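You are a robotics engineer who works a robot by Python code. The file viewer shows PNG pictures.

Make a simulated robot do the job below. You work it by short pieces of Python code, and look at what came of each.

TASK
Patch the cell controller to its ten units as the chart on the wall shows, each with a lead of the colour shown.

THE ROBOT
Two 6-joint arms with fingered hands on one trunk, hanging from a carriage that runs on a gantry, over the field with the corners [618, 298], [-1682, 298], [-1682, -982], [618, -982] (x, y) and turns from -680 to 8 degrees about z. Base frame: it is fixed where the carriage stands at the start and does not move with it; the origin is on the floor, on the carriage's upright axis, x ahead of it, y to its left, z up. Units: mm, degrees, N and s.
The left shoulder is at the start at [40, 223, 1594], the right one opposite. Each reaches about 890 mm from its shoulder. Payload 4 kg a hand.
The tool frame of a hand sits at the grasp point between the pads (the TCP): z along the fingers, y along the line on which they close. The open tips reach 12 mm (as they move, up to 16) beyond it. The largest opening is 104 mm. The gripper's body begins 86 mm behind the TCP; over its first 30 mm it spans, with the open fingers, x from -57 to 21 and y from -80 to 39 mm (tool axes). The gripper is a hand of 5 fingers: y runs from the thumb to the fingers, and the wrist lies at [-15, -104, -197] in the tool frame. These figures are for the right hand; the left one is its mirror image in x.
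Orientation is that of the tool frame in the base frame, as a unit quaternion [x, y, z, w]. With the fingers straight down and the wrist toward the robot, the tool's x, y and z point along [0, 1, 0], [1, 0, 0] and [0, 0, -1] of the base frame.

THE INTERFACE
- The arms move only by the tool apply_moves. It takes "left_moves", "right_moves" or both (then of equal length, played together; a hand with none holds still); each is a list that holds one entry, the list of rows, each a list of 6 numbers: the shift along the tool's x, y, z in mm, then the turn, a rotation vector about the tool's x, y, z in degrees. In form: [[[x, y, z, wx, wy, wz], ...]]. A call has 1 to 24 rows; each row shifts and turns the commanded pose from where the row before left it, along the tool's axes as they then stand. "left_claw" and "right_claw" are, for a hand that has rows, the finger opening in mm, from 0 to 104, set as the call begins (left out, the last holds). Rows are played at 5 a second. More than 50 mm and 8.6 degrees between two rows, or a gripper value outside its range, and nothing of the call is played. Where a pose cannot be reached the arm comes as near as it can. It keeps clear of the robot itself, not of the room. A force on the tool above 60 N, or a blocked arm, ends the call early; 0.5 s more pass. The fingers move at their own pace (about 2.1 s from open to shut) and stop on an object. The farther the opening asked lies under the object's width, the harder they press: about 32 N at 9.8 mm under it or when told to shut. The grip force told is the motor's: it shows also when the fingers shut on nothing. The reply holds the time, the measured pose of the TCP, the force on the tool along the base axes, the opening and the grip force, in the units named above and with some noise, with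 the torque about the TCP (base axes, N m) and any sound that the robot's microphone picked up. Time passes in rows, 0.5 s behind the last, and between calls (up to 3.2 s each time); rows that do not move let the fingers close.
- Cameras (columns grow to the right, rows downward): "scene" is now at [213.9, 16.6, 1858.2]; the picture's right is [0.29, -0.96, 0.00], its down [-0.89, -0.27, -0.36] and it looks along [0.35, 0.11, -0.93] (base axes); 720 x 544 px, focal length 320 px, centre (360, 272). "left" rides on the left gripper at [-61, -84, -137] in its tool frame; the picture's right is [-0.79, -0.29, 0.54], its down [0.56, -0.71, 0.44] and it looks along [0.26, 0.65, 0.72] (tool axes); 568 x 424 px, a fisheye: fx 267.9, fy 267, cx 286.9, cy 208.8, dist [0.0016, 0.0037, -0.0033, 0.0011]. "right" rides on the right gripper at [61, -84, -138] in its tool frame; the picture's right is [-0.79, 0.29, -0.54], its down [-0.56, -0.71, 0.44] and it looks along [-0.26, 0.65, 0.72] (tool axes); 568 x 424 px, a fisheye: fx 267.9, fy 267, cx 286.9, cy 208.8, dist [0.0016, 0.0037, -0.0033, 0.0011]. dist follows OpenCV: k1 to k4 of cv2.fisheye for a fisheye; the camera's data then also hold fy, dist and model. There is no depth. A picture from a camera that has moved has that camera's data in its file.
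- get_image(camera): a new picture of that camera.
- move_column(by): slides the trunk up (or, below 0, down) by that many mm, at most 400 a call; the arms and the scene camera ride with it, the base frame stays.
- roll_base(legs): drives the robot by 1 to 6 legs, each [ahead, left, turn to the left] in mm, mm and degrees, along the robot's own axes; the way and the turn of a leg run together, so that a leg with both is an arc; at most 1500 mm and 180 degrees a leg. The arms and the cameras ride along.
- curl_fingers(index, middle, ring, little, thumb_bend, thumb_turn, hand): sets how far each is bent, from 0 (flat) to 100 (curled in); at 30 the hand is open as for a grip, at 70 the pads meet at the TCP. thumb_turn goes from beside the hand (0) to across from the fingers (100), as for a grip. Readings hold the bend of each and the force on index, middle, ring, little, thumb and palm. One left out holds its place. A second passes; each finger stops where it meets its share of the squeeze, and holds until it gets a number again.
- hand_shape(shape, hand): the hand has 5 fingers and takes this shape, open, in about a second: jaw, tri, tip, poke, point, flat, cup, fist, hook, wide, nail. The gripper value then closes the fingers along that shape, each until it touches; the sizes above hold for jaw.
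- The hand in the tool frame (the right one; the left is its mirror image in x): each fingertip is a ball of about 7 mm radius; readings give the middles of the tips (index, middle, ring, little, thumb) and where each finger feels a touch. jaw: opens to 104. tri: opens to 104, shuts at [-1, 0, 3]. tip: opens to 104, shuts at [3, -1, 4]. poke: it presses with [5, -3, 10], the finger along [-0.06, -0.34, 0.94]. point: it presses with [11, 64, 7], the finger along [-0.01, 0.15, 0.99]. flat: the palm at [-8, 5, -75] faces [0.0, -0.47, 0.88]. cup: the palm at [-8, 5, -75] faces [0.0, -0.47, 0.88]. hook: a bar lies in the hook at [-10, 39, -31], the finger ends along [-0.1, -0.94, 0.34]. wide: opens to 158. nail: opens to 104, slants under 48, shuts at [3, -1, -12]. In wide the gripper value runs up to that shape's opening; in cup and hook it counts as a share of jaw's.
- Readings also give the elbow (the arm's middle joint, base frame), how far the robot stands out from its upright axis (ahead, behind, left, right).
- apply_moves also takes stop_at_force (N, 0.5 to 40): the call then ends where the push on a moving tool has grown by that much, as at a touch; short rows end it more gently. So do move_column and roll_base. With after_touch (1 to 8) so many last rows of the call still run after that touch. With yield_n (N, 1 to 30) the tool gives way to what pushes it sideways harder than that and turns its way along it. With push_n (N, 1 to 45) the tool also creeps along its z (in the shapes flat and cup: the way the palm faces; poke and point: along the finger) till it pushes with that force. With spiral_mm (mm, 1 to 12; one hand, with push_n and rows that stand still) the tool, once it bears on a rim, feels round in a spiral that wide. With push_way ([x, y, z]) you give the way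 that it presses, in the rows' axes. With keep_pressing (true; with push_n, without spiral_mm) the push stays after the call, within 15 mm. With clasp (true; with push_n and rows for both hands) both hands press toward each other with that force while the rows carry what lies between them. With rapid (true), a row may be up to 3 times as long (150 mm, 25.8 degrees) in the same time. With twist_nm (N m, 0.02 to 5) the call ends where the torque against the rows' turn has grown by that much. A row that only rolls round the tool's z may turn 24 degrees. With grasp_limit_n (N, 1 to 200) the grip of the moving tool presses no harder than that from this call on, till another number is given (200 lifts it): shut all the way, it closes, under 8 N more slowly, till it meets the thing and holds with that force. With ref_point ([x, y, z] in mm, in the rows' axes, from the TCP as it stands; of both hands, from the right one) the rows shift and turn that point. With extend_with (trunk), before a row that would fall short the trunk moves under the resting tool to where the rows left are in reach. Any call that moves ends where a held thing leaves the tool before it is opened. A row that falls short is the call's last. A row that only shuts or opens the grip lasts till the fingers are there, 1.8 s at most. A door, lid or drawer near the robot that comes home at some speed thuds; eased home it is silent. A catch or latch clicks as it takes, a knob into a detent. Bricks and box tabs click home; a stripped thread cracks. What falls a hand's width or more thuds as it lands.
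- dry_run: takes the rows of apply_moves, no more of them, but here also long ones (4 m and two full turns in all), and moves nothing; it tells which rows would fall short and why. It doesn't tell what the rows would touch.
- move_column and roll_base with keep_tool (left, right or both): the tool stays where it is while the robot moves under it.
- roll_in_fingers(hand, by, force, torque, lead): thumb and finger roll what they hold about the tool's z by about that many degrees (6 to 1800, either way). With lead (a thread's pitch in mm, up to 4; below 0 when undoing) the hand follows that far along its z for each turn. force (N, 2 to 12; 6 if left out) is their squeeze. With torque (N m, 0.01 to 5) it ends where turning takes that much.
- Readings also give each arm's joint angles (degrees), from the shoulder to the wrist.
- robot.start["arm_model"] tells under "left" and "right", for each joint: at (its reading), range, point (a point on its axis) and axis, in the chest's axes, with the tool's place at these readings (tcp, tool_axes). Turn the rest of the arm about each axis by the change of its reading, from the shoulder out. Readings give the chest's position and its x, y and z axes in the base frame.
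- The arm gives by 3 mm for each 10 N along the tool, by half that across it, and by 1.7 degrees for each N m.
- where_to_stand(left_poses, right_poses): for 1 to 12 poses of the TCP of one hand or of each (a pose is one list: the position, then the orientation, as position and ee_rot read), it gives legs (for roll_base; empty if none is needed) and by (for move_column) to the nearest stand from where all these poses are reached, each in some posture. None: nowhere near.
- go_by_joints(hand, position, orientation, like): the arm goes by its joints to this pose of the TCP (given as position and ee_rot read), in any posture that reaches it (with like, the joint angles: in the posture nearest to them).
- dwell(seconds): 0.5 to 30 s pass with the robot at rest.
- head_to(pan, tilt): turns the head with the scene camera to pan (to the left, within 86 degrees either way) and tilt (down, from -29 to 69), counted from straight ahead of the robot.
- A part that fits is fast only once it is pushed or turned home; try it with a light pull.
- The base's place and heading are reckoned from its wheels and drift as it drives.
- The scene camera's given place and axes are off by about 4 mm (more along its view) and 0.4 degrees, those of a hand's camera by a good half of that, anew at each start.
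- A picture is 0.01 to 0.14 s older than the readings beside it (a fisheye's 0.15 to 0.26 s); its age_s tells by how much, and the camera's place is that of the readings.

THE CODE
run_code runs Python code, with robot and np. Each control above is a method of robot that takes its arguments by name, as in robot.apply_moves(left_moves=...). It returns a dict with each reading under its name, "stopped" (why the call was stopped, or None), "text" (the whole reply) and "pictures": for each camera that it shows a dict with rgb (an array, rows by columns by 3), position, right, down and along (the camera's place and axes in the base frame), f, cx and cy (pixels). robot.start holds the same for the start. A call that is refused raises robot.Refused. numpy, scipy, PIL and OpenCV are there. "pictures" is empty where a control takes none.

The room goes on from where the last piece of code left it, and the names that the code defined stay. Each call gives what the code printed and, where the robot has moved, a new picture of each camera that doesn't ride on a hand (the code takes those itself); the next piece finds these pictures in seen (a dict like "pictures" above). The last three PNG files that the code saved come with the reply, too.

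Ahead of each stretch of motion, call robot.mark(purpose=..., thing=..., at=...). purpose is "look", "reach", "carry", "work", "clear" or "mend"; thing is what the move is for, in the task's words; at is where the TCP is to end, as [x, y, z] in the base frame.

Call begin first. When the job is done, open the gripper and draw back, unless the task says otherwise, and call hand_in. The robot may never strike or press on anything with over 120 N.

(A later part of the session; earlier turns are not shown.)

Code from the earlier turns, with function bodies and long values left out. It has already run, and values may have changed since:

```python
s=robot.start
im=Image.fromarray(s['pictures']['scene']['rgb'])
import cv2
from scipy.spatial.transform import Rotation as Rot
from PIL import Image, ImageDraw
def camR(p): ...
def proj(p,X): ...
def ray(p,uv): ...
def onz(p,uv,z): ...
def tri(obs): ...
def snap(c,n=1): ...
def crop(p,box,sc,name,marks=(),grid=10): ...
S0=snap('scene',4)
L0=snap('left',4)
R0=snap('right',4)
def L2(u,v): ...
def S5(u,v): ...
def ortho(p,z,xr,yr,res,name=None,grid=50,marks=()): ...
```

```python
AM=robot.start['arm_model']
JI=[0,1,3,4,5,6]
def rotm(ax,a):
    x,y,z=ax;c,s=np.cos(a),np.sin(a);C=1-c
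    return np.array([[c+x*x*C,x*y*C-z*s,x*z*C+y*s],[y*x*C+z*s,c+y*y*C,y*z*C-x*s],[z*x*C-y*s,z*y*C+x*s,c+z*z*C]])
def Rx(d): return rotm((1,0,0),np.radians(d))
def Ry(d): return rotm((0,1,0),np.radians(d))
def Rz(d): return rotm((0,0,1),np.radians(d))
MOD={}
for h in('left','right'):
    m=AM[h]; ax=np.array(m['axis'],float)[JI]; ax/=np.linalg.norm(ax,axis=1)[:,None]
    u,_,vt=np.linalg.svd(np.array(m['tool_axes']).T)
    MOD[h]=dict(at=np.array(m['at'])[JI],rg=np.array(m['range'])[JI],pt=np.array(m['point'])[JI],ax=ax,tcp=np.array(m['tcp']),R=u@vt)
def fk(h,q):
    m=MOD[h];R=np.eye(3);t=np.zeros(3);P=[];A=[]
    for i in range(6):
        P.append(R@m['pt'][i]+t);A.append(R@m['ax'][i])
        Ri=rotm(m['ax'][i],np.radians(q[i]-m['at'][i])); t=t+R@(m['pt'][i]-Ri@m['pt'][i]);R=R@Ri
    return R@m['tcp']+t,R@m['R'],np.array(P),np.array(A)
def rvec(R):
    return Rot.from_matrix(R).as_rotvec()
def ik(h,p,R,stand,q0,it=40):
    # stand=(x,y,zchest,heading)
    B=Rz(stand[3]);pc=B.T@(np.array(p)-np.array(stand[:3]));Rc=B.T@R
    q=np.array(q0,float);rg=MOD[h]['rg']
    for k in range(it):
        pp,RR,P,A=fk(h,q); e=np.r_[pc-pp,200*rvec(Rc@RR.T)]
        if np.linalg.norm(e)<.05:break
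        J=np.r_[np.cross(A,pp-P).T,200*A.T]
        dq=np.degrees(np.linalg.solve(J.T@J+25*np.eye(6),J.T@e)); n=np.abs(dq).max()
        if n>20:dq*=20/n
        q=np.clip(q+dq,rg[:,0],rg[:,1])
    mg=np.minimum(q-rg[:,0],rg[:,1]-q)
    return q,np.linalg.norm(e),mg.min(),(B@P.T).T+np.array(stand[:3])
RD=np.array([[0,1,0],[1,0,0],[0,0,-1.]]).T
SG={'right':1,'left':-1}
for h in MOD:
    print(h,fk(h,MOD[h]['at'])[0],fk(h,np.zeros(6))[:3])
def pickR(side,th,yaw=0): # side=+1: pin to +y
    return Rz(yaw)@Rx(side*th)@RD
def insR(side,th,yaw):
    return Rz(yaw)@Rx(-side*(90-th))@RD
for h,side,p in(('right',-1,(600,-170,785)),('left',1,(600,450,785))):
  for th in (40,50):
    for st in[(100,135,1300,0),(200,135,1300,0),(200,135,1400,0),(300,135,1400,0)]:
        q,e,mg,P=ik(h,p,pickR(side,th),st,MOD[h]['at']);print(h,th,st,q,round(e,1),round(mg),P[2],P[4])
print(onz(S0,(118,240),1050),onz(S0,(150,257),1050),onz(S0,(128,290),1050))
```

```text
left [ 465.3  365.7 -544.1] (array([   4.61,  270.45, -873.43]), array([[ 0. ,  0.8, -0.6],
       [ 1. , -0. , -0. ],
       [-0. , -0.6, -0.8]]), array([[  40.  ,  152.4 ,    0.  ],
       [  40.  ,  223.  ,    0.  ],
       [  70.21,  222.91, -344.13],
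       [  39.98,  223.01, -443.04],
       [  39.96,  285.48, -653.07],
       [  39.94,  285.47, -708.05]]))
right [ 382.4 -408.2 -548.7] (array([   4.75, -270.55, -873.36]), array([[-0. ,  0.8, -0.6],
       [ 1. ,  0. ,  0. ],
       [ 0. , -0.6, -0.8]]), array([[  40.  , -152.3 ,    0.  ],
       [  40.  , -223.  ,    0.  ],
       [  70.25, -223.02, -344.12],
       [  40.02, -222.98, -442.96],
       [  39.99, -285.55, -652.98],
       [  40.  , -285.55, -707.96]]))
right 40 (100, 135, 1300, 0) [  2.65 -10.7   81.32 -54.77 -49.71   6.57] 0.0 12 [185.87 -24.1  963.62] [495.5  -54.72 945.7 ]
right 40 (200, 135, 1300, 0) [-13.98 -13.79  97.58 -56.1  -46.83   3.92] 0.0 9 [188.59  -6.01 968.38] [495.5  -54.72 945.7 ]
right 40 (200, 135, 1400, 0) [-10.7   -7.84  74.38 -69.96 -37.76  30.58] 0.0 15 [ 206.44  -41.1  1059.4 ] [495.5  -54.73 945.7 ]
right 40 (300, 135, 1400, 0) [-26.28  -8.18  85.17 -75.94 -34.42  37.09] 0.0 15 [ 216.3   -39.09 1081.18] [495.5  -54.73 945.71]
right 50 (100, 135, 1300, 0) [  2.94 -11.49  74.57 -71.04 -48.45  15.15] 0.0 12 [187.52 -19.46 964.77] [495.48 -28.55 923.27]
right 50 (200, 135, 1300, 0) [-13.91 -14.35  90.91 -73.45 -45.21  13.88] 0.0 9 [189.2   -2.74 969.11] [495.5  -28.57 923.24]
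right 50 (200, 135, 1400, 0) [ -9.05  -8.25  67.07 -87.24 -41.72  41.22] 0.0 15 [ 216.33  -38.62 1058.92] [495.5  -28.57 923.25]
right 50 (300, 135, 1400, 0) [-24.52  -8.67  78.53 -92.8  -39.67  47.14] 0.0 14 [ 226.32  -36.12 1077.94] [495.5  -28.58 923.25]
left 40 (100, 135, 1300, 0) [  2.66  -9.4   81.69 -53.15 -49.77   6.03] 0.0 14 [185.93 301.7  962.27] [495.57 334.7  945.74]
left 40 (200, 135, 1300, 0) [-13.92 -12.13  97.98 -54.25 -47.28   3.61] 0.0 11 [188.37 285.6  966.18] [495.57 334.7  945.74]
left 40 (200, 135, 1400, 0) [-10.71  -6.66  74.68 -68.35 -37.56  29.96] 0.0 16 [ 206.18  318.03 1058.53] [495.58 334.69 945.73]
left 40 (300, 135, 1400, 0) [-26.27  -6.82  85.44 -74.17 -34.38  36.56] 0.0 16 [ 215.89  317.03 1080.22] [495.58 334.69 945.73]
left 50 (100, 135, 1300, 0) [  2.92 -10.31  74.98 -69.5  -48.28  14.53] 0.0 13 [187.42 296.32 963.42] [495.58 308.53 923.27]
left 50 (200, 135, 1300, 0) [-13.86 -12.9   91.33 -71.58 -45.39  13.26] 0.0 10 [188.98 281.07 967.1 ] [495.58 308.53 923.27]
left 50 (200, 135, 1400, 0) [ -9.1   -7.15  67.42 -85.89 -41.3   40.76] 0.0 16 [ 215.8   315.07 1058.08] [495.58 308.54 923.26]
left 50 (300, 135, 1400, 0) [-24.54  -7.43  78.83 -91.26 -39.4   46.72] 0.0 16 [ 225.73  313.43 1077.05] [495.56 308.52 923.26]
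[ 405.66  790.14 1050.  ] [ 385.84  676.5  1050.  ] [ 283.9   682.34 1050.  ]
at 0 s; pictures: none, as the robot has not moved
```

```python
QR=np.array([10,-5,70,0,-30,0.])
def best(h,p,R,st):
    b=None
    for q0 in (QR,[10,-5,70,40,-30,0],[10,-5,70,-60,-40,20]):
        r=ik(h,p,R,st,q0)
        if b is None or (r[1]<1 and (b[1]>1 or r[2]>b[2]+1)): b=r
    return b
print('port 1 right hand')
for st in[(220,298,1330,0),(220,298,1330,7),(250,290,1400,7),(220,290,1250,7)]:
  for yaw in(10,-10,-30):
    q,e,mg,P=best('right',(798,349,850),insR(-1,50,yaw),st);print(st,yaw,q,round(e,1),round(mg),P[2],P[4])
print('port 5 right hand')
for st in[(220,250,1330,0)]:
  for yaw in(10,-10,-30,-50,-70):
    q,e,mg,P=best('right',(798,189,850),insR(-1,50,yaw),st);print(st,yaw,q,round(e,1),round(mg),P[2],P[4])
print('units left')
for y,st in[(382,(220,298,1330,0)),(382,(220,290,1330,7)),(551,(220,290,1330,0)),(551,(220,290,1330,7)),(297,(220,230,1330,0))]:
  for yaw in(20,45,70):
    q,e,mg,P=best('left',(893,y,850),insR(1,50,yaw),st);print(y,st,yaw,q,round(e,1),round(mg),P[2],P[4])
```

```text
port 1 right hand
(220, 298, 1330, 0) 10 [ 21.12 -20.73  71.43  21.02 -58.05  -0.4 ] 0.0 2 [ 404.21  196.79 1040.68] [719.09 194.71 991.44]
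(220, 298, 1330, 0) -10 [ 13.   -23.    76.96  -0.17 -45.18  18.86] 62.6 0 [ 360.76  209.44 1028.16] [673.33 190.55 981.73]
(220, 298, 1330, 0) -30 [  7.71 -23.    75.01 -32.77 -33.23  51.11] 138.6 0 [ 332.49  209.44 1020.15] [641.25 190.89 970.24]
(220, 298, 1330, 7) 10 [ 17.04 -14.72  79.61  23.08 -58.67   4.92] 0.0 8 [ 401.71  183.73 1020.64] [719.09 194.71 991.43]
(220, 298, 1330, 7) -10 [ 10.22 -22.74  83.11   0.64 -45.84  24.75] 0.0 0 [ 356.1   224.03 1023.01] [671.08 231.   991.43]
(220, 298, 1330, 7) -30 [  6.29 -23.    78.78 -32.79 -34.33  58.1 ] 73.2 0 [ 334.79  222.87 1018.44] [645.47 234.5  979.56]
(250, 290, 1400, 7) 10 [ 13.78 -14.57  71.59  27.06 -48.89  -1.88] 0.0 8 [ 414.24  172.71 1083.74] [719.09 194.71 991.43]
(250, 290, 1400, 7) -10 [  6.97 -21.82  74.34   3.47 -34.11  21.94] 0.0 1 [ 369.57  208.86 1086.55] [671.08 231.   991.43]
(250, 290, 1400, 7) -30 [  3.63 -23.    65.82 -45.45 -20.95  75.28] 42.7 0 [ 350.37  213.1  1085.77] [642.45 252.92 982.68]
(220, 290, 1250, 7) 10 [ 18.32 -18.78  91.14  16.66 -70.43  10.44] 0.0 4 [403.52 199.45 950.2 ] [719.08 194.7  991.43]
(220, 290, 1250, 7) -10 [ 11.65 -23.    94.65  -5.21 -58.68  25.02] 54.5 0 [363.38 218.38 945.85] [676.36 198.83 985.07]
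(220, 290, 1250, 7) -30 [  7.28 -23.    93.08 -32.74 -47.68  47.14] 141.7 0 [340.1  215.52 939.61] [650.67 196.93 976.66]
port 5 right hand
(220, 250, 1330, 0) 10 [ 19.46  -7.2   78.63  34.47 -64.76  -1.37] 0.0 16 [ 402.24   70.13 1018.16] [719.09  34.71 991.43]
(220, 250, 1330, 0) -10 [ 11.53 -14.42  86.02  14.88 -53.06  16.77] 0.0 9 [ 356.24  112.67 1009.48] [671.08  71.   991.43]
(220, 250, 1330, 0) -30 [  6.65 -22.94  85.17 -12.36 -40.71  41.13] 0.0 0 [ 326.77  161.1  1018.72] [638.38 121.52 991.43]
(220, 250, 1330, 0) -50 [  4.75 -23.    77.41 -50.53 -34.42  82.44] 55.1 0 [ 316.4   161.44 1016.82] [625.79 144.27 981.02]
(220, 250, 1330, 0) -70 [  7.03 -23.    67.85 -79.   -44.67 120.18] 82.7 0 [ 328.82  161.44 1019.31] [634.84 184.67 971.17]
units left
382 (220, 298, 1330, 0) 20 [ 26.02 -11.77  63.65   8.17 -40.39  30.38] 0.0 11 [ 434.92  450.7  1040.51] [747.57 476.22 991.47]
382 (220, 298, 1330, 0) 45 [ 22.47 -18.78  57.98 -39.12 -32.43  81.83] 0.0 4 [ 412.42  410.15 1040.48] [721.4  405.92 991.46]
382 (220, 298, 1330, 0) 70 [ 26.63 -22.2   43.96 -73.56 -45.52 129.56] 0.0 1 [ 429.8   390.91 1058.74] [727.36 331.15 991.46]
382 (220, 290, 1330, 7) 20 [ 31.38 -16.81  53.78   8.67 -37.72  24.81] 0.0 6 [ 440.52  441.38 1064.52] [747.59 476.21 991.46]
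382 (220, 290, 1330, 7) 45 [ 26.62 -23.    48.6  -42.93 -28.19  81.88] 0.8 0 [ 416.58  403.26 1060.36] [721.41 406.43 991.32]
382 (220, 290, 1330, 7) 70 [ 30.95 -23.    33.72 -79.97 -42.43 134.14] 38.2 0 [ 436.32  405.68 1073.89] [729.42 357.54 982.69]
551 (220, 290, 1330, 0) 20 [ 27.06   8.73  64.37  34.92 -45.32  19.13] 0.0 32 [ 441.67  565.16 1040.83] [747.59 645.21 991.46]
551 (220, 290, 1330, 0) 45 [ 21.25  -0.03  67.82  -6.02 -37.02  61.93] 0.0 23 [ 412.88  512.75 1020.21] [721.4  574.93 991.46]
551 (220, 290, 1330, 0) 70 [ 22.36  -6.55  59.29 -46.2  -41.9  108.01] 0.0 16 [ 418.02  473.64 1025.33] [727.36 500.15 991.46]
551 (220, 290, 1330, 7) 20 [ 34.73   1.3   53.54  33.42 -44.34  11.79] 0.0 24 [ 450.76  550.78 1064.44] [747.58 645.21 991.47]
551 (220, 290, 1330, 7) 45 [ 27.16  -6.9   58.93  -7.72 -34.01  56.32] 0.0 16 [ 419.05  497.35 1039.84] [721.39 574.93 991.47]
551 (220, 290, 1330, 7) 70 [ 27.51 -12.31  49.38 -52.94 -37.34 109.7 ] 0.0 11 [ 422.23  465.52 1045.77] [727.35 500.15 991.46]
297 (220, 230, 1330, 0) 20 [ 26.29 -13.61  62.43   5.65 -39.34  31.57] 0.0 9 [ 435.21  371.93 1043.52] [747.56 391.23 991.47]
297 (220, 230, 1330, 0) 45 [ 22.92 -20.2   55.94 -42.98 -31.81  85.08] 0.0 3 [ 413.62  334.11 1044.33] [721.4  320.92 991.46]
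297 (220, 230, 1330, 0) 70 [ 27.68 -23.    41.2  -76.02 -46.14 132.39] 4.8 0 [ 433.9   318.46 1063.55] [727.96 249.45 990.32]
at 0 s; pictures: none, as the robot has not moved
```

```python
import pickle
from scipy.interpolate import PchipInterpolator
ST=dict(robot.start)
def upd(r,pr=True):
    for k,v in r.items():
        if k not in('pictures',): ST[k]=v
    if pr:
        t=r['text']
        extra=[l for l in t.split('\n') if not any(l.startswith(k) for k in('left_','right_','time_s','trunk travel','robot x','stands out','chest ','head pan'))]
        print('t',r.get('time_s'),'stopped',r.get('stopped'),' | '.join(extra))
    return r
def pose(h): return np.array(ST[h+'_position'],float),Rot.from_quat(ST[h+'_ee_rot']).as_matrix()
def stand():
    c=ST['chest position'];a=ST['chest axes'][0]
    return (c[0],c[1],c[2],np.degrees(np.arctan2(a[1],a[0])))
def qnow(h): return np.array(ST[h+'_joint angles'])[JI]
def show(h):
    print(h,'p',ST[h+'_position'],'F',ST[h+'_force'],'w',ST[h+'_gripper_width'],'gf',ST[h+'_grip_force'],'ff',ST[h+'_finger forces'],'q',qnow(h))
def torows(ps,Rs):
    return [[float(v) for v in np.r_[Rs[i].T@(ps[i+1]-ps[i]),np.degrees(rvec(Rs[i].T@Rs[i+1]))]] for i in range(len(ps)-1)]
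def plan(W,vmax=36,wmax=7,nmin=2,ease=True,start=None):
    # W: hand -> list of (p,R), same length; returns hand -> (ps,Rs)
    K={h:[(start or {}).get(h) or pose(h)]+[(np.array(p,float),R) for p,R in w] for h,w in W.items()}
    m=len(next(iter(K.values())))
    seg=[max(max(np.linalg.norm(k[i+1][0]-k[i][0])/vmax,np.degrees(np.linalg.norm(rvec(k[i][1].T@k[i+1][1])))/wmax,.05) for k in K.values()) for i in range(m-1)]
    T=np.r_[0,np.cumsum(seg)]
    F={}
    for h,k in K.items():
        Rm=k[0][1]@Rot.from_rotvec(rvec(k[0][1].T@k[-1][1])/2).as_matrix()
        F[h]=(PchipInterpolator(T,np.array([np.r_[p,rvec(Rm.T@R)] for p,R in k])),Rm)
    n=max(nmin,int(np.ceil(T[-1]))+(2 if ease else 0))
    while True:
        w=np.ones(n)
        if ease and n>=4: w[0]=.45;w[1]=.85;w[-1]=.3;w[-2]=.7
        t=np.r_[0,np.cumsum(w)]/w.sum()*T[-1]
        out={};ok=True
        for h,(f,Rm) in F.items():
            v=f(t);ps=v[:,:3];Rs=[Rm@Rot.from_rotvec(x).as_matrix() for x in v[:,3:]];out[h]=(ps,Rs)
            r=np.array(torows(ps,Rs))
            if np.linalg.norm(r[:,:3],axis=1).max()>49 or np.linalg.norm(r[:,3:],axis=1).max()>8.4: ok=False
        if ok: return out
        n+=1
def check(P,st=None,q0=None,pr=True):
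    good=True
    for h,(ps,Rs) in P.items():
        q=qnow(h) if q0 is None else q0[h];worst=0;mg=99;dq=0;w6=999
        for p,R in zip(ps[1:],Rs[1:]):
            q1,e,m,_=ik(h,p,R,st or stand(),q);worst=max(worst,e);mg=min(mg,m);dq=max(dq,np.abs(q1-q).max());q=q1;w6=min(w6,abs(q[4]))
        if pr: print(' chk',h,'rows',len(ps)-1,'err %.1f margin %.1f dq %.0f minq6 %.0f'%(worst,mg,dq,w6),q)
        good&=worst<1
    return good
def play(P,claw={},**kw):
    rows={h:torows(*P[h]) for h in P};n=len(next(iter(rows.values())))
    nch=int(np.ceil(n/24));sz=int(np.ceil(n/nch))
    for i in range(0,n,sz):
        a={h+'_moves':[rows[h][i:i+sz]] for h in rows}
        if i==0:a.update({h+'_claw':float(v) for h,v in claw.items()})
        r=upd(robot.apply_moves(**a,**kw))
        if r['stopped']:break
    return r
def go(W,claw={},vmax=36,wmax=7,nmin=2,ease=True,**kw):
    P=plan(W,vmax,wmax,nmin,ease)
    if not check(P): raise RuntimeError('unreachable')
    return play(P,claw,**kw)
def mark(purpose,thing,at): robot.mark(purpose=purpose,thing=thing,at=[float(v) for v in at])
mark('reach','yellow lead',(712,372,880))
upd(robot.roll_base(legs=[[240,90,0]]))
S1=snap('scene',4)
upd(robot.move_column(by=-240,keep_tool='both'))
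for h in('left','right'):
    r=upd(robot.hand_shape(shape='tip',hand=h))
print(r['text'])
g=robot.get_image(camera='left');print(g.keys(),g['text'])
```

```text
t 2.1 stopped None 
t 4.9 stopped None right hand out of reach, approached as far as the arm can: row 1
t 5.8 stopped None 
t 6.7 stopped None 
time_s: 6.7
left_position: [703.8, 452.2, 1050.5]
left_ee_rot: [0.709, 0.706, -0.001, 0.0]
left_force: [-0.1, 0.0, 0.2]
left_ft_torque: [0.01, 0.0, 0.01]
left_gripper_width: 99.2
left_grip_force: 0.1
left_shape: tip
left_bend: [32.0, 93.0, 95.0, 96.0, 30.0, 98.0]
left_finger forces: [0.1, 0.0, 0.1, 0.0, 0.1, 0.1]
left_fingertips: [[-10.7, 57.1, 3.2], [10.0, -3.6, -46.7], [26.3, -7.2, -56.3], [42.1, -9.6, -61.8], [-0.6, -60.0, 2.0]]
left_joint angles: [-1.8, 25.3, 0.0, 118.1, 20.0, -77.2, 12.0]
left_elbow: [299.2, 455.5, 1142.0]
right_position: [618.8, -320.7, 1045.2]
right_ee_rot: [0.708, 0.706, 0.001, 0.0]
right_force: [0.4, -0.2, 0.2]
right_ft_torque: [-0.04, 0.0, 0.02]
right_gripper_width: 99.1
right_grip_force: 0.0
right_shape: tip
right_bend: [32.0, 90.0, 93.0, 92.0, 30.0, 98.0]
right_finger forces: [0.0, 0.1, 0.0, 0.0, 0.1, 0.0]
right_fingertips: [[10.7, 56.9, 2.7], [-10.2, -4.6, -42.9], [-26.5, -7.0, -50.4], [-42.3, -10.3, -55.5], [-0.1, -59.1, 1.3]]
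right_joint angles: [-29.6, 56.2, 0.0, 127.1, 24.3, -53.2, 38.7]
right_elbow: [207.5, -417.7, 1271.4]
trunk travel left (down, up): [-626.0, 174.0]
robot x, y, heading: [236.7, 87.6, -0.2]
stands out: [531.0, 103.0, 439.0, 591.0]
chest position: [237.2, 87.7, 1452.5]
chest axes: [[1.0, -0.0031, 0.0], [0.0031, 1.0, 0.0], [0.0, 0.0, 1.0]]
head pan, tilt: [17.1, 68.8]
dict_keys(['stopped', 'text', 'taken', 'pictures']) taken
at 7 s; pictures: scene
```

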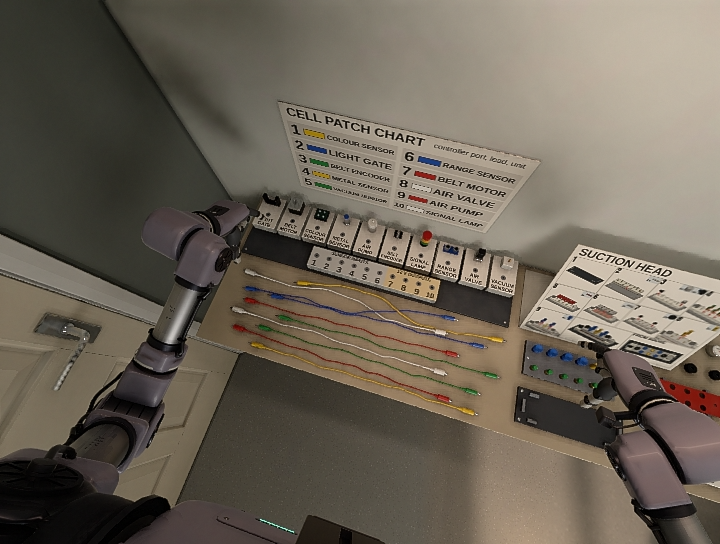

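```python
S2=snap('scene',6);L2p=snap('left',4);R2p=snap('right',4)
Image.fromarray(L2p['rgb']).resize((1420,1060),Image.BICUBIC).save('a.png')
Image.fromarray(R2p['rgb']).resize((1420,1060),Image.BICUBIC).save('b.png')
ortho(S2,785,(440,1000),(-300,650),0.6,'c.png')
```

```text
at 7 s; pictures: a.png, b.png, c.png
```

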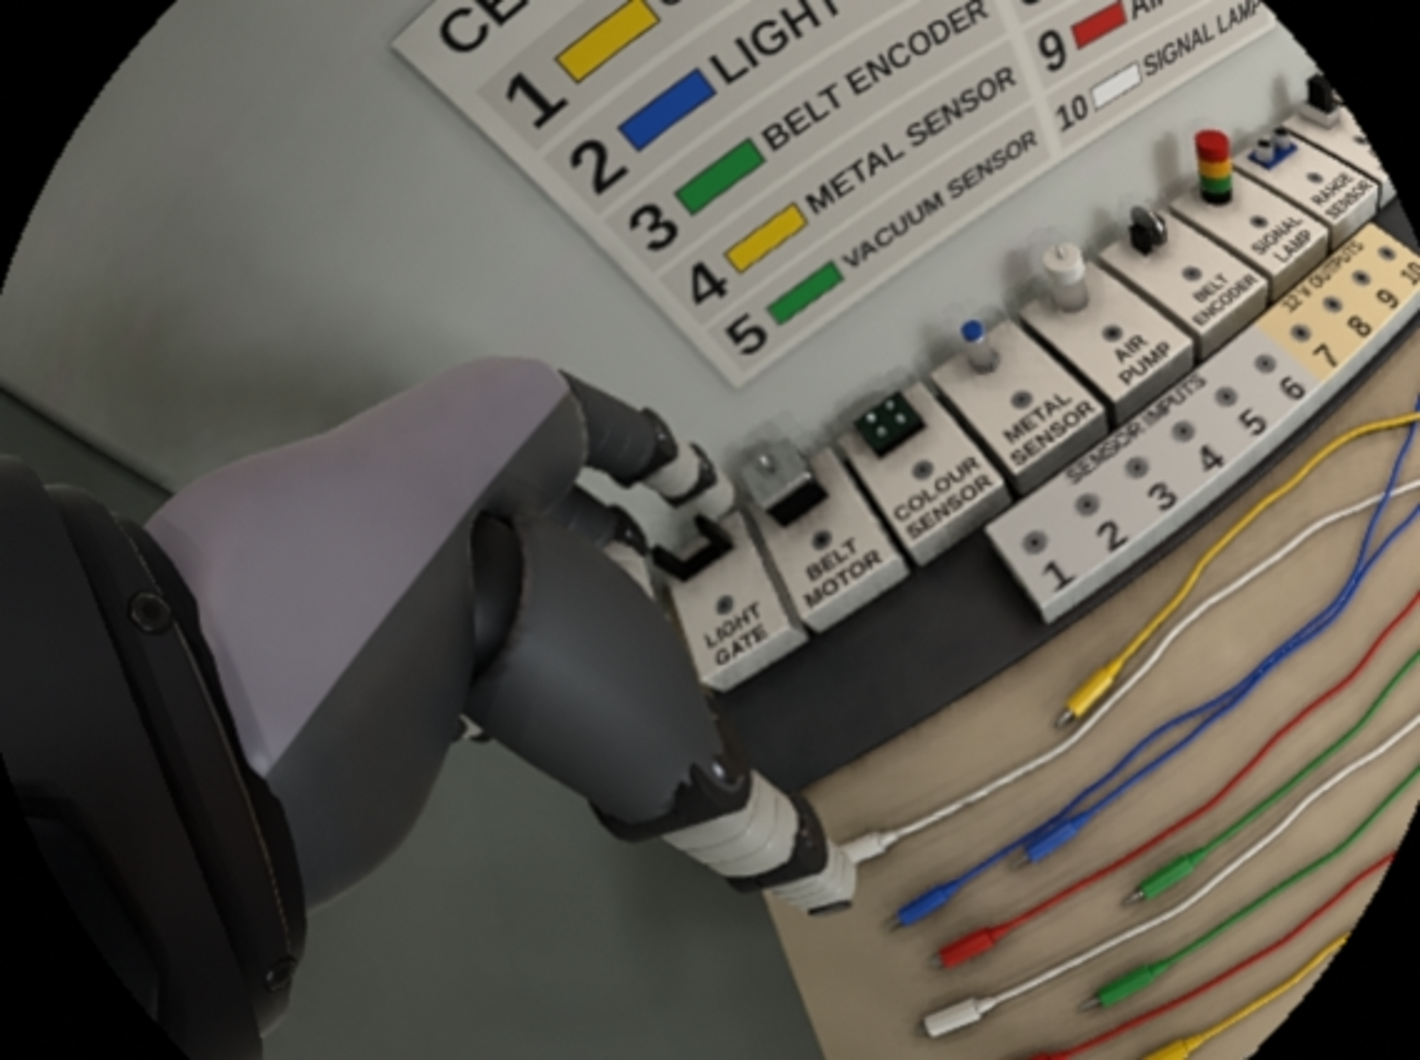

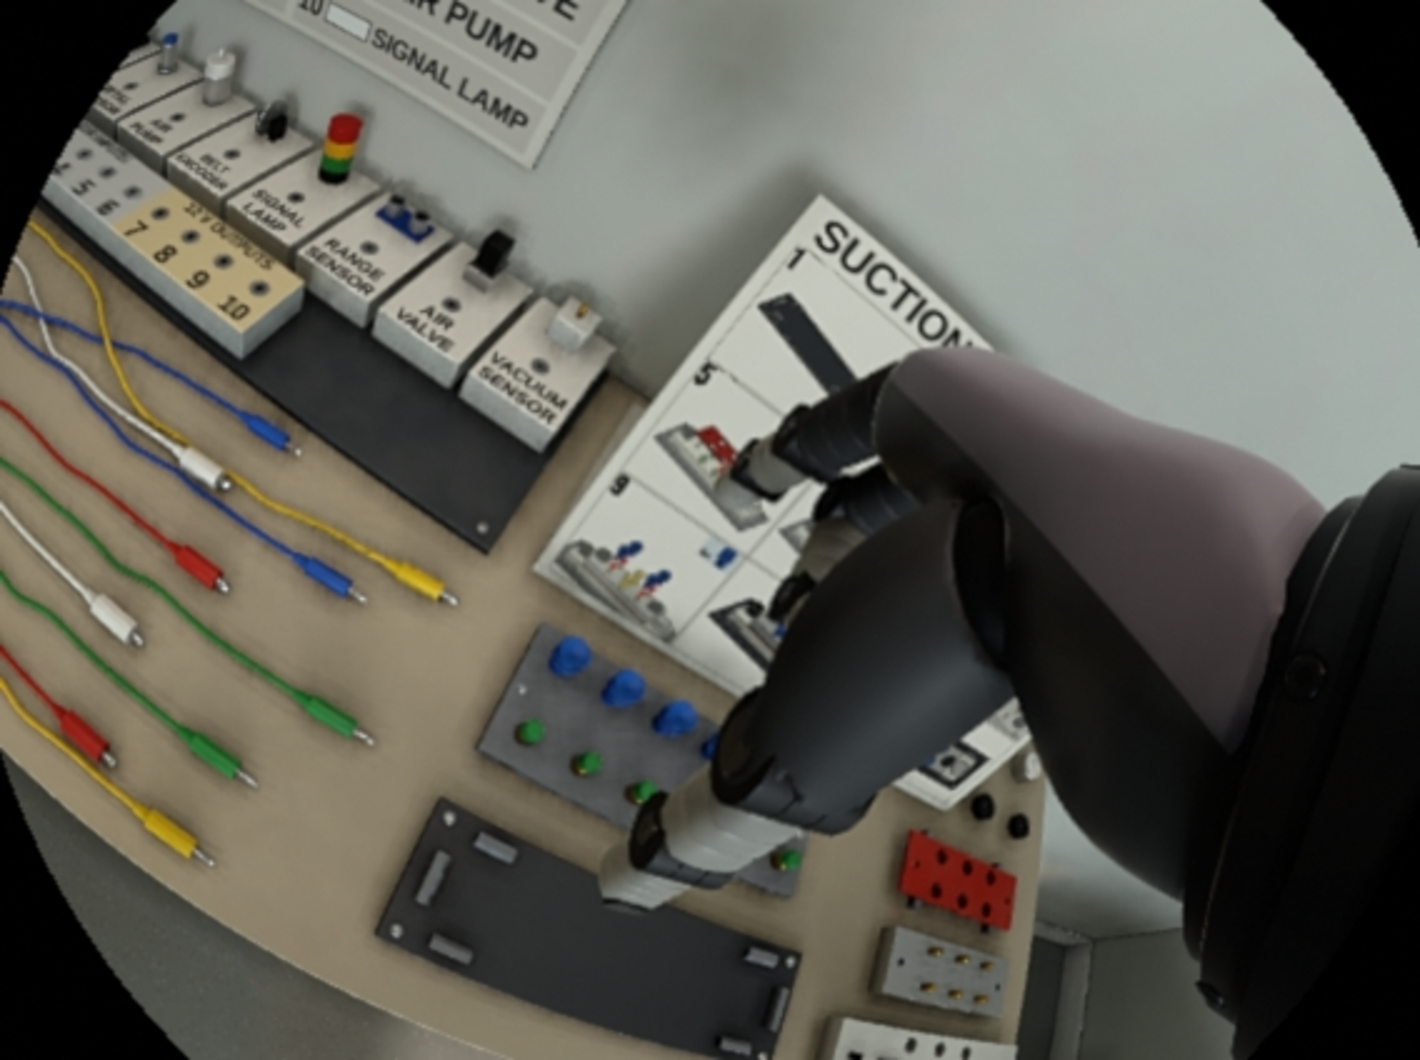

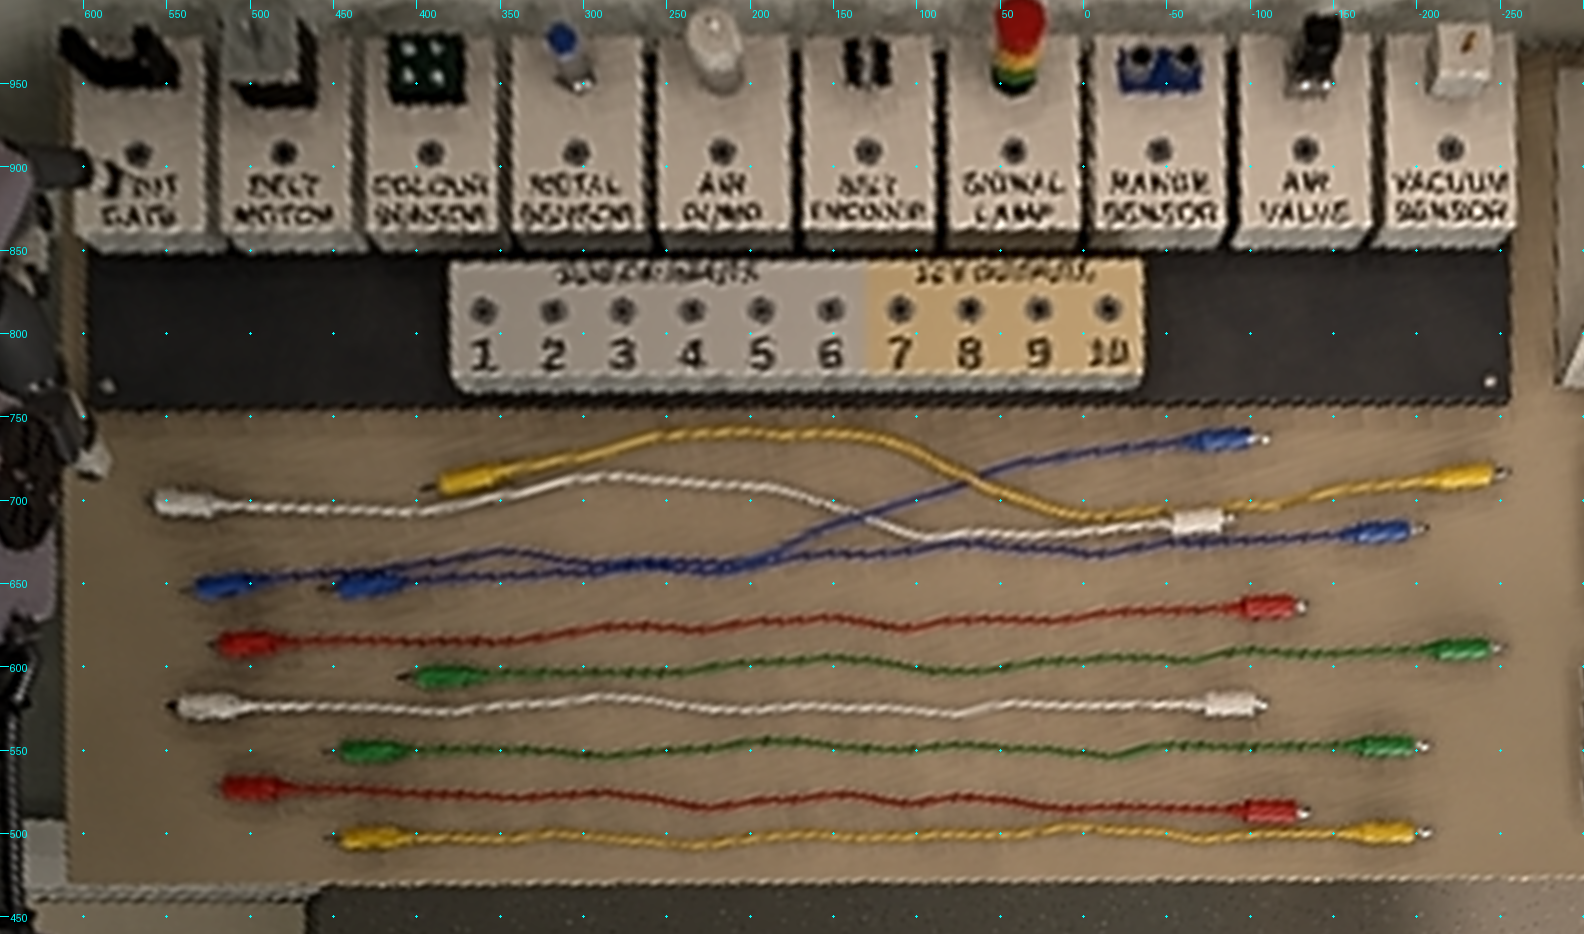

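```python
from scipy import ndimage as ndi
def patch(p,X,half=16,res=.25):
    g=np.arange(half,-half-1e-6,-res);A,B=np.meshgrid(g,g,indexing='ij')
    uv=proj(p,np.stack([X[0]+A,X[1]+B,np.full_like(A,X[2])],-1)).astype(np.float32)
    return cv2.remap(p['rgb'].astype(np.float32),uv[...,0],uv[...,1],cv2.INTER_CUBIC),g,uv
def findsock(p,X,search=7):
    res=.25;half=search+9
    a,g,uv=patch(p,X,half,res)
    H,Wd=p['rgb'].shape[:2]
    if uv[...,0].min()<2 or uv[...,1].min()<2 or uv[...,0].max()>Wd-3 or uv[...,1].max()>H-3: return None
    gr=a.mean(2)
    t=np.arange(-9,9.01,res);rr=np.hypot(*np.meshgrid(t,t))
    T=np.where(rr<2.5,0,np.where(rr<6,.45,1.)).astype(np.float32);T=ndi.gaussian_filter(T,4)
    m=cv2.matchTemplate(gr,T,cv2.TM_CCOEFF_NORMED,mask=(rr<=9).astype(np.float32))
    m=np.nan_to_num(m,posinf=0,neginf=0)
    i,j=np.unravel_index(m.argmax(),m.shape)
    if min(i,j)==0 or i==m.shape[0]-1 or j==m.shape[1]-1: return None
    Y=np.array([X[0]+search-i*res,X[1]+search-j*res,X[2]])
    return proj(p,Y),m.max()
def sockets(g):
    # g: x,y,z,yaw,pitch, ux,uy,uz,upitch
    B=Rz(g[3]);o=np.array(g[:3])
    return np.array([o+B@np.array([0,-i*g[4],0]) for i in range(10)]+[o+B@np.array([g[5],g[6]-i*g[8],g[7]]) for i in range(10)])
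G=np.array([798,349,817,0,40,93,202,-3,84.5])
CAL={c:np.zeros(6) for c in('scene','left','right')}
def corr(p,cam,sc=None,extra=None,cal=None):
    # corrected camera in the world frame; sc=(dx,dy,dz,dyaw) of the stand, turned about (800,170)
    c=(cal or CAL)[cam]+(0 if extra is None else extra);R=camR(p)
    pos=p['position']+R.T@c[:3];R2=(R.T@Rot.from_rotvec(np.radians(c[3:])).as_matrix())
    if sc is not None:
        B=Rz(sc[3]);o=np.array([800,170,0.]);pos=B@(pos-o)+o+np.array(sc[:3]);R2=B@R2
    q=dict(p);q.update(position=pos,right=R2[:,0],down=R2[:,1],along=R2[:,2]);return q
IMS=[dict(p=S0,cam='scene',st=0),dict(p=L0,cam='left',st=0),dict(p=R0,cam='right',st=0),dict(p=S1,cam='scene',st=1),dict(p=S2,cam='scene',st=1),dict(p=L2p,cam='left',st=1),dict(p=R2p,cam='right',st=1)]
SC={0:np.zeros(4),1:np.zeros(4)}
def detect(im,search=7,thr=.8,only=None):
    q=corr(im['p'],im['cam'],SC[im['st']],im.get('e'));X=sockets(G);im['obs']={}
    for k in (only if only is not None else range(20)):
        d=X[k]-q['position']
        if -d[2]/np.linalg.norm(d)<.3 or d@q['along']<0: continue
        r=findsock(q,X[k],search)
        if r and r[1]>thr: im['obs'][k]=r[0]
for im in IMS:
    detect(im,12,.75);q=corr(im['p'],im['cam'],SC[im['st']]);X=sockets(G)
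    print(im['cam'],{k:tuple(np.round(onz(q,uv,X[k][2])-X[k],0)[:2].astype(int).tolist()) for k,uv in im['obs'].items()})
crop(L2p,(350,250,510,424),7,'a.png');crop(R2p,(10,160,190,355),7,'b.png')
```

```text
scene {0: (5, 5), 1: (6, 4), 2: (5, 4), 3: (6, 5), 4: (6, 4), 5: (6, 4), 6: (6, 3), 7: (6, 3), 8: (7, 3), 9: (7, 2), 10: (6, 5), 11: (6, 4), 12: (7, 4), 13: (7, 3), 14: (7, 3), 15: (7, 3), 16: (7, 3), 17: (8, 2), 18: (8, 2), 19: (8, 2)}
left {0: (-2, -6), 1: (-2, -6), 2: (-2, -7), 3: (-2, -7), 4: (-1, -7), 5: (-1, -7), 6: (-1, -7), 7: (-1, -7), 8: (-1, -7), 9: (-1, -7), 11: (1, -7), 12: (1, -8), 13: (1, -8), 14: (2, -9), 15: (2, -10), 16: (2, -10), 17: (2, -10), 18: (3, -11), 19: (3, -11)}
right {2: (3, 0), 3: (3, 0), 4: (3, -1), 5: (4, 0), 6: (4, -1), 7: (4, -1), 8: (5, -1), 9: (5, -2), 14: (7, 3), 15: (8, 2), 16: (9, 1), 17: (10, 1), 18: (10, 0), 19: (11, -1)}
scene {0: (4, 3), 1: (4, 2), 2: (4, 2), 3: (4, 2), 4: (4, 2), 5: (4, 2), 6: (4, 1), 7: (4, 1), 8: (5, 1), 9: (5, 1), 10: (3, 2), 11: (3, 2), 12: (4, 2), 13: (4, 1), 14: (4, 1), 15: (4, 1), 16: (5, 0), 17: (5, 1), 18: (5, 1), 19: (6, 0)}
scene {0: (3, 2), 1: (3, 2), 2: (4, 2), 3: (4, 1), 4: (4, 1), 5: (4, 1), 6: (4, 1), 7: (4, 0), 8: (4, 0), 9: (4, 0), 10: (2, 2), 11: (3, 1), 12: (3, 1), 13: (3, 0), 14: (4, 0), 15: (4, 0), 16: (4, 0), 17: (5, -1), 18: (5, -1), 19: (5, -1)}
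left {0: (-4, -6), 1: (-4, -6), 2: (-4, -6), 3: (-4, -7), 4: (-4, -7), 5: (-3, -7), 6: (-3, -7), 7: (-3, -7), 8: (-3, -7), 10: (-3, -6), 11: (-3, -8), 12: (-3, -8), 13: (-3, -9), 14: (-2, -10), 15: (-2, -10), 16: (-2, -11), 17: (-2, -11)}
right {3: (2, 1), 4: (2, 0), 5: (2, 0), 6: (2, 0), 7: (2, -1), 8: (3, -1), 9: (3, -2), 13: (4, 4), 14: (5, 3), 15: (5, 2), 16: (5, 1), 17: (6, -1), 18: (6, -2), 19: (7, -4)}
at 7 s; pictures: a.png, b.png
```

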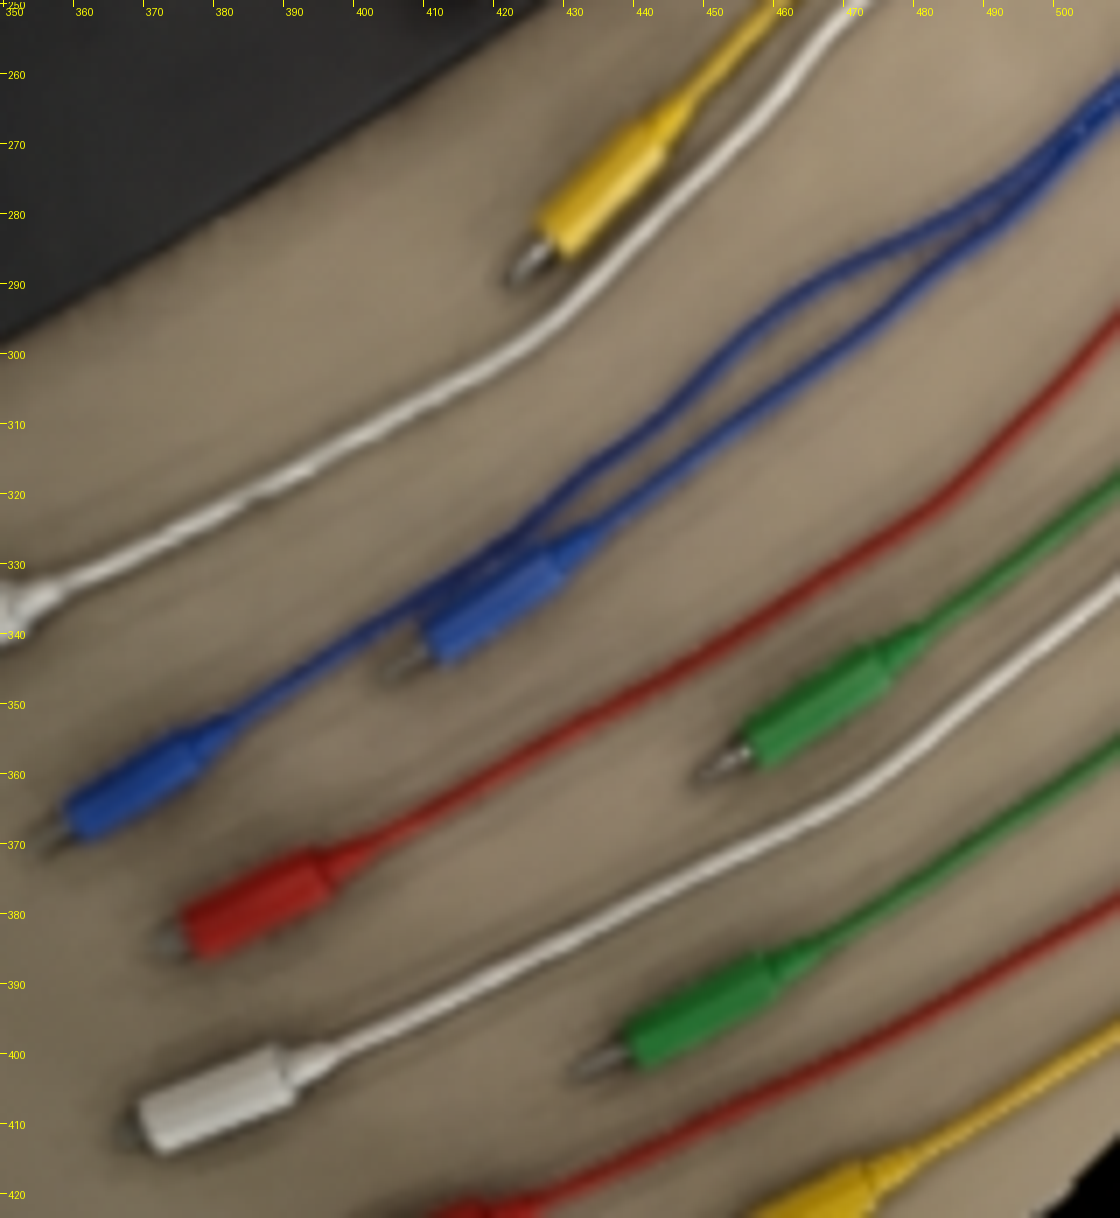

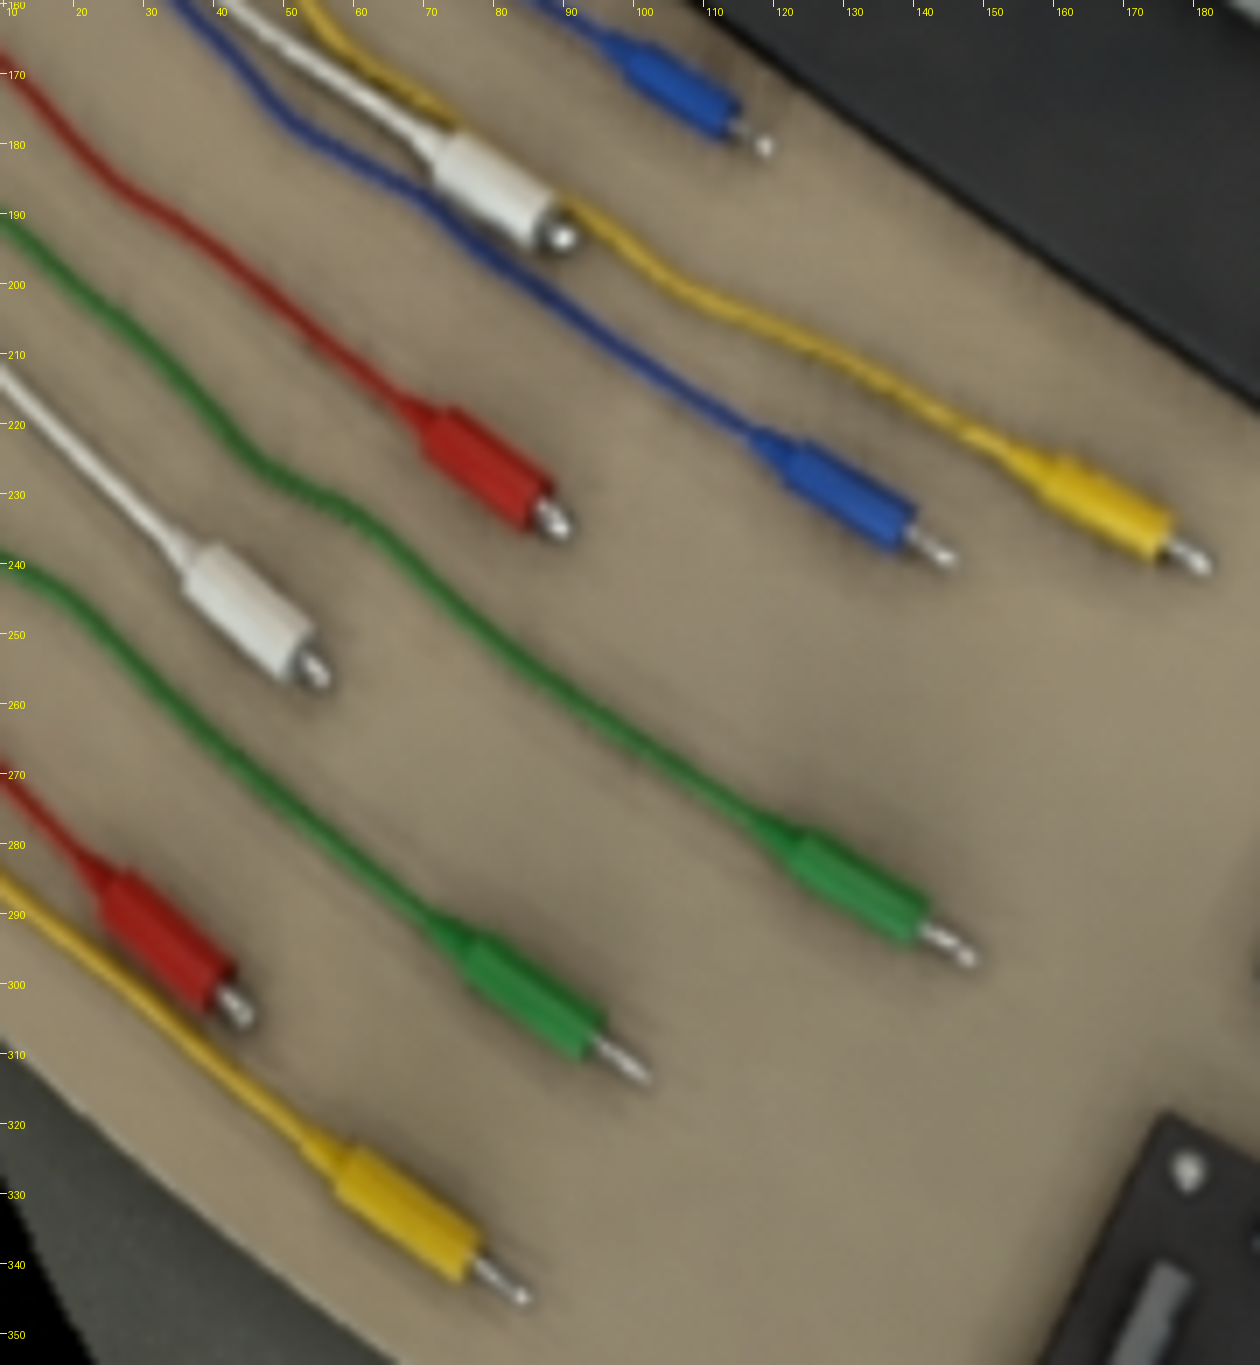

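```python
from scipy.sparse import lil_matrix
CAMS=['scene','left','right']
PTS={}   # extra free points: name -> xyz ; observations in im['pts']
def BA(ims=None,pr=True):
    global G
    ims=ims or IMS
    sts=sorted({im['st'] for im in ims}-{0});names=sorted({n for im in ims for n in im.get('pts',{})})
    x0=np.r_[G,np.concatenate([CAL[c] for c in CAMS]),np.concatenate([SC[s] for s in sts]),np.concatenate([im.get('e',np.zeros(6)) for im in ims]),np.ravel([PTS[n] for n in names])]
    o1=27;o2=o1+4*len(sts);o3=o2+6*len(ims)
    def unp(x):
        return x[:9],{c:x[9+6*i:15+6*i] for i,c in enumerate(CAMS)},{0:np.zeros(4),**{s:x[o1+4*i:o1+4*i+4] for i,s in enumerate(sts)}},x[o2:o3].reshape(-1,6),dict(zip(names,x[o3:].reshape(-1,3)))
    def imres(im,X,cal,sc,e,pts):
        q=corr(im['p'],im['cam'],sc[im['st']],e,cal);ks=list(im['obs']);nm=list(im.get('pts',{}))
        if not ks and not nm: return np.zeros(0)
        P=np.array([X[k] for k in ks]+[pts[n] for n in nm]);U=np.array([im['obs'][k] for k in ks]+[im['pts'][n] for n in nm])
        return ((proj(q,P)-U)/np.r_[[.25]*len(ks),[.6]*len(nm)][:,None]).ravel()
    def f(x):
        g,cal,sc,E,pts=unp(x);X=sockets(g);r=[]
        for im,e in zip(ims,E):
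            a=imres(im,X,cal,sc,e,pts);r.append(a/(1+(a/2.5)**2)**.25);r.append(e/np.array([.5,.5,.5,.1,.1,.1]))
        for c in CAMS: r.append(cal[c]/(np.array([3,3,5,.35,.35,.35])*(1 if c=='scene' else .6)))
        for s in sts: r.append(sc[s]/np.array([8,8,.1,.5]))
        return np.concatenate(r)
    n=len(f(x0));Sp=lil_matrix((n,len(x0)),dtype=int);k=0
    for i,im in enumerate(ims):
        m=2*(len(im['obs'])+len(im.get('pts',{})))+6;ci=CAMS.index(im['cam'])
        Sp[k:k+m,:9]=1;Sp[k:k+m,9+6*ci:15+6*ci]=1;Sp[k:k+m,o2+6*i:o2+6*i+6]=1
        if im['st']: j=sts.index(im['st']);Sp[k:k+m,o1+4*j:o1+4*j+4]=1
        for nm in im.get('pts',{}): j=names.index(nm);Sp[k:k+m,o3+3*j:o3+3*j+3]=1
        k+=m
    for j in range(18+4*len(sts)): Sp[k+j,9+j]=1
    from scipy.optimize._numdiff import approx_derivative,group_columns
    Sp=Sp.tocsc();grp=group_columns(Sp);x=x0.copy()
    for it in range(8):
        J=approx_derivative(f,x,method='2-point',abs_step=1e-4,sparsity=(Sp,grp)).toarray();r=f(x)
        H=J.T@J+1e-6*np.eye(len(x));dx=-np.linalg.solve(H,J.T@r);x+=dx
        if np.abs(dx).max()<.005:break
    g,cal,sc,E,pts=unp(x);G=g.copy();CAL.update({c:v.copy() for c,v in cal.items()});SC.update({s:v.copy() for s,v in sc.items()});PTS.update(pts)
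    for im,e in zip(ims,E): im['e']=e.copy()
    if pr:
        sd=np.sqrt(np.diag(np.linalg.inv(H)))
        print('G',G,'sd',sd[:9])
        for i,c in enumerate(CAMS):print(c,CAL[c],'sd',sd[9+6*i:15+6*i])
        for s in sts[-3:]:print('stand',s,SC[s])
        for im in ims[-8:]:
            a=imres(im,sockets(G),CAL,SC,im['e'],PTS);print(' ',im['cam'],len(im['obs']),'rms px %.2f'%(np.sqrt(np.mean(a**2))*.25 if len(a) else 0),im['e'])
def W(im): return corr(im['p'],im['cam'],SC[im['st']],im.get('e'))
BA()
for im in IMS: detect(im,4,.8)
BA()
```

```text
G [795.04 343.52 821.29   0.34  39.95  91.11 197.84   0.44  83.91] sd [3.05 2.23 2.8  0.16 0.16 0.5  0.92 0.37 0.34]
scene [ 0.83  1.85 -0.32 -0.19  0.21 -0.02] sd [2.12 2.48 2.55 0.16 0.12 0.14]
left [-1.05 -0.87 -0.26  0.08  0.02 -0.1 ] sd [1.58 1.53 2.26 0.16 0.13 0.12]
right [-0.65  0.51  0.92  0.11 -0.06  0.01] sd [1.57 1.58 2.2  0.16 0.13 0.12]
stand 1 [-0.1  -0.79 -0.01  0.09]
  scene 20 rms px 0.06 [ 0.09  0.04  0.03 -0.03  0.06 -0.02]
  left 19 rms px 0.06 [-0.39  0.05 -0.    0.01 -0.08  0.01]
  right 14 rms px 0.07 [ 0.23  0.14 -0.07  0.01  0.02  0.03]
  scene 20 rms px 0.06 [-0.03  0.02 -0.03 -0.01 -0.02  0.02]
  scene 20 rms px 0.04 [-0.03 -0.01 -0.    0.02 -0.02  0.01]
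  left 17 rms px 1.03 [ 0.3  -0.11 -0.01  0.01  0.09 -0.03]
  right 14 rms px 0.06 [-0.28 -0.1   0.09  0.01 -0.03 -0.03]
G [794.44 343.29 821.54   0.32  39.89  91.05 197.56   0.4   83.8 ] sd [3.   2.2  2.76 0.16 0.16 0.46 0.88 0.34 0.34]
scene [ 1.34  1.99  0.23 -0.23  0.2  -0.02] sd [2.11 2.45 2.52 0.15 0.12 0.14]
left [-1.29 -0.79  0.1   0.09  0.   -0.1 ] sd [1.56 1.53 2.24 0.15 0.12 0.12]
right [-0.58  0.61  0.58  0.08 -0.08 -0.  ] sd [1.56 1.58 2.19 0.16 0.13 0.12]
stand 1 [ 0.26  0.05 -0.01  0.07]
  scene 20 rms px 0.05 [ 0.06  0.    0.05 -0.    0.04 -0.02]
  left 19 rms px 0.05 [-0.2   0.05 -0.09  0.01 -0.03  0.03]
  right 14 rms px 0.05 [ 0.14  0.02 -0.04  0.03  0.01  0.04]
  scene 20 rms px 0.06 [-0.01  0.04 -0.   -0.02 -0.01  0.01]
  scene 20 rms px 0.04 [-0.01  0.01 -0.05  0.01 -0.01  0.01]
  left 18 rms px 0.03 [ 0.1  -0.11  0.09  0.01  0.03 -0.05]
  right 14 rms px 0.04 [-0.19  0.02  0.05 -0.01 -0.02 -0.04]
at 7 s; pictures: none, as the robot has not moved
```

```python
import inspect
_sock0=sockets
def sockets(g):
    g=np.array(g,float).copy();g[4]=40;g[8]=84;g[7]=0
    return _sock0(g)
BA()
wS,wL,wR=W(IMS[4]),W(IMS[5]),W(IMS[6]);wL0,wR0=W(IMS[1]),W(IMS[2])
for nm,obs in dict(ytip=[(wR,(76.5+8,344.8)),(wR0,(123.3,184.0))],gtip=[(wR,(148,296.5)),(wR0,(179.3,158))],y1tip=[(wR,(181.5,240)),(wR0,(206.3,128.3))],
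   ybody=[(wR,(67.5,332.8)),(wR0,(111,174.6))],rbody=[(wR,(33,294.3)),(wR0,(88,147.3))],y1L=[(wL,(435.3,275.8)),(wL0,(327,197.8))],g1L=[(wL,(466.2,350.3)),(wL0,(346,249.8))]).items():
    print(nm,tri(obs))
a=ortho(wL,792,(570,760),(330,580),.25,grid=10);a.save('a.png')
b=ortho(wR,792,(570,760),(-280,-30),.25,grid=10);b.save('b.png')
```

```text
G [795.12 344.25 819.88   0.33  39.89  91.43 197.99   0.4   83.8 ] sd [   1.94    1.7     1.75    0.16 1000.      0.17    0.18 1000.   1000.  ]
scene [ 1.27  1.95 -0.35 -0.25  0.19 -0.03] sd [2.1  2.44 1.98 0.15 0.12 0.14]
left [-1.68 -0.55  0.74  0.01  0.04 -0.08] sd [1.4  1.46 1.97 0.13 0.11 0.12]
right [-0.2   0.97  0.86 -0.01 -0.11 -0.02] sd [1.43 1.45 2.05 0.14 0.12 0.11]
stand 1 [ 0.87  0.32 -0.01  0.07]
  scene 20 rms px 0.05 [ 0.06 -0.    0.04  0.    0.04 -0.02]
  left 19 rms px 0.06 [-0.25  0.02 -0.13  0.01 -0.03  0.02]
  right 14 rms px 0.06 [ 0.17  0.02 -0.06  0.03 -0.    0.05]
  scene 20 rms px 0.06 [-0.01  0.04 -0.03 -0.02 -0.01  0.01]
  scene 20 rms px 0.04 [-0.01  0.02 -0.01 -0.   -0.01  0.01]
  left 18 rms px 0.04 [ 0.12 -0.07  0.15 -0.01  0.04 -0.04]
  right 14 rms px 0.05 [-0.18  0.05  0.08 -0.03 -0.02 -0.05]
ytip (array([ 495.51, -214.51,  786.6 ]), [array([-0.9, -0.2]), array([0.7, 0.3])])
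gtip (array([ 605.38, -258.7 ,  787.58]), [array([-1. , -0.2]), array([0.7, 0.2])])
y1tip (array([ 709.58, -257.49,  788.93]), [array([-1.4, -0.3]), array([1. , 0.3])])
ybody (array([ 495.49, -186.56,  786.6 ]), [array([-0.9, -0.2]), array([0.7, 0.3])])
rbody (array([ 507.93, -117.37,  788.61]), [array([-0.6, -0.2]), array([0.5, 0.3])])
y1L (array([709.43, 363.23, 784.17]), [array([-0.1,  0.1]), array([ 0.1, -0.1])])
g1L (array([590.12, 377.13, 786.61]), [array([-0.1,  0.1]), array([ 0.1, -0.1])])
at 7 s; pictures: a.png, b.png
```

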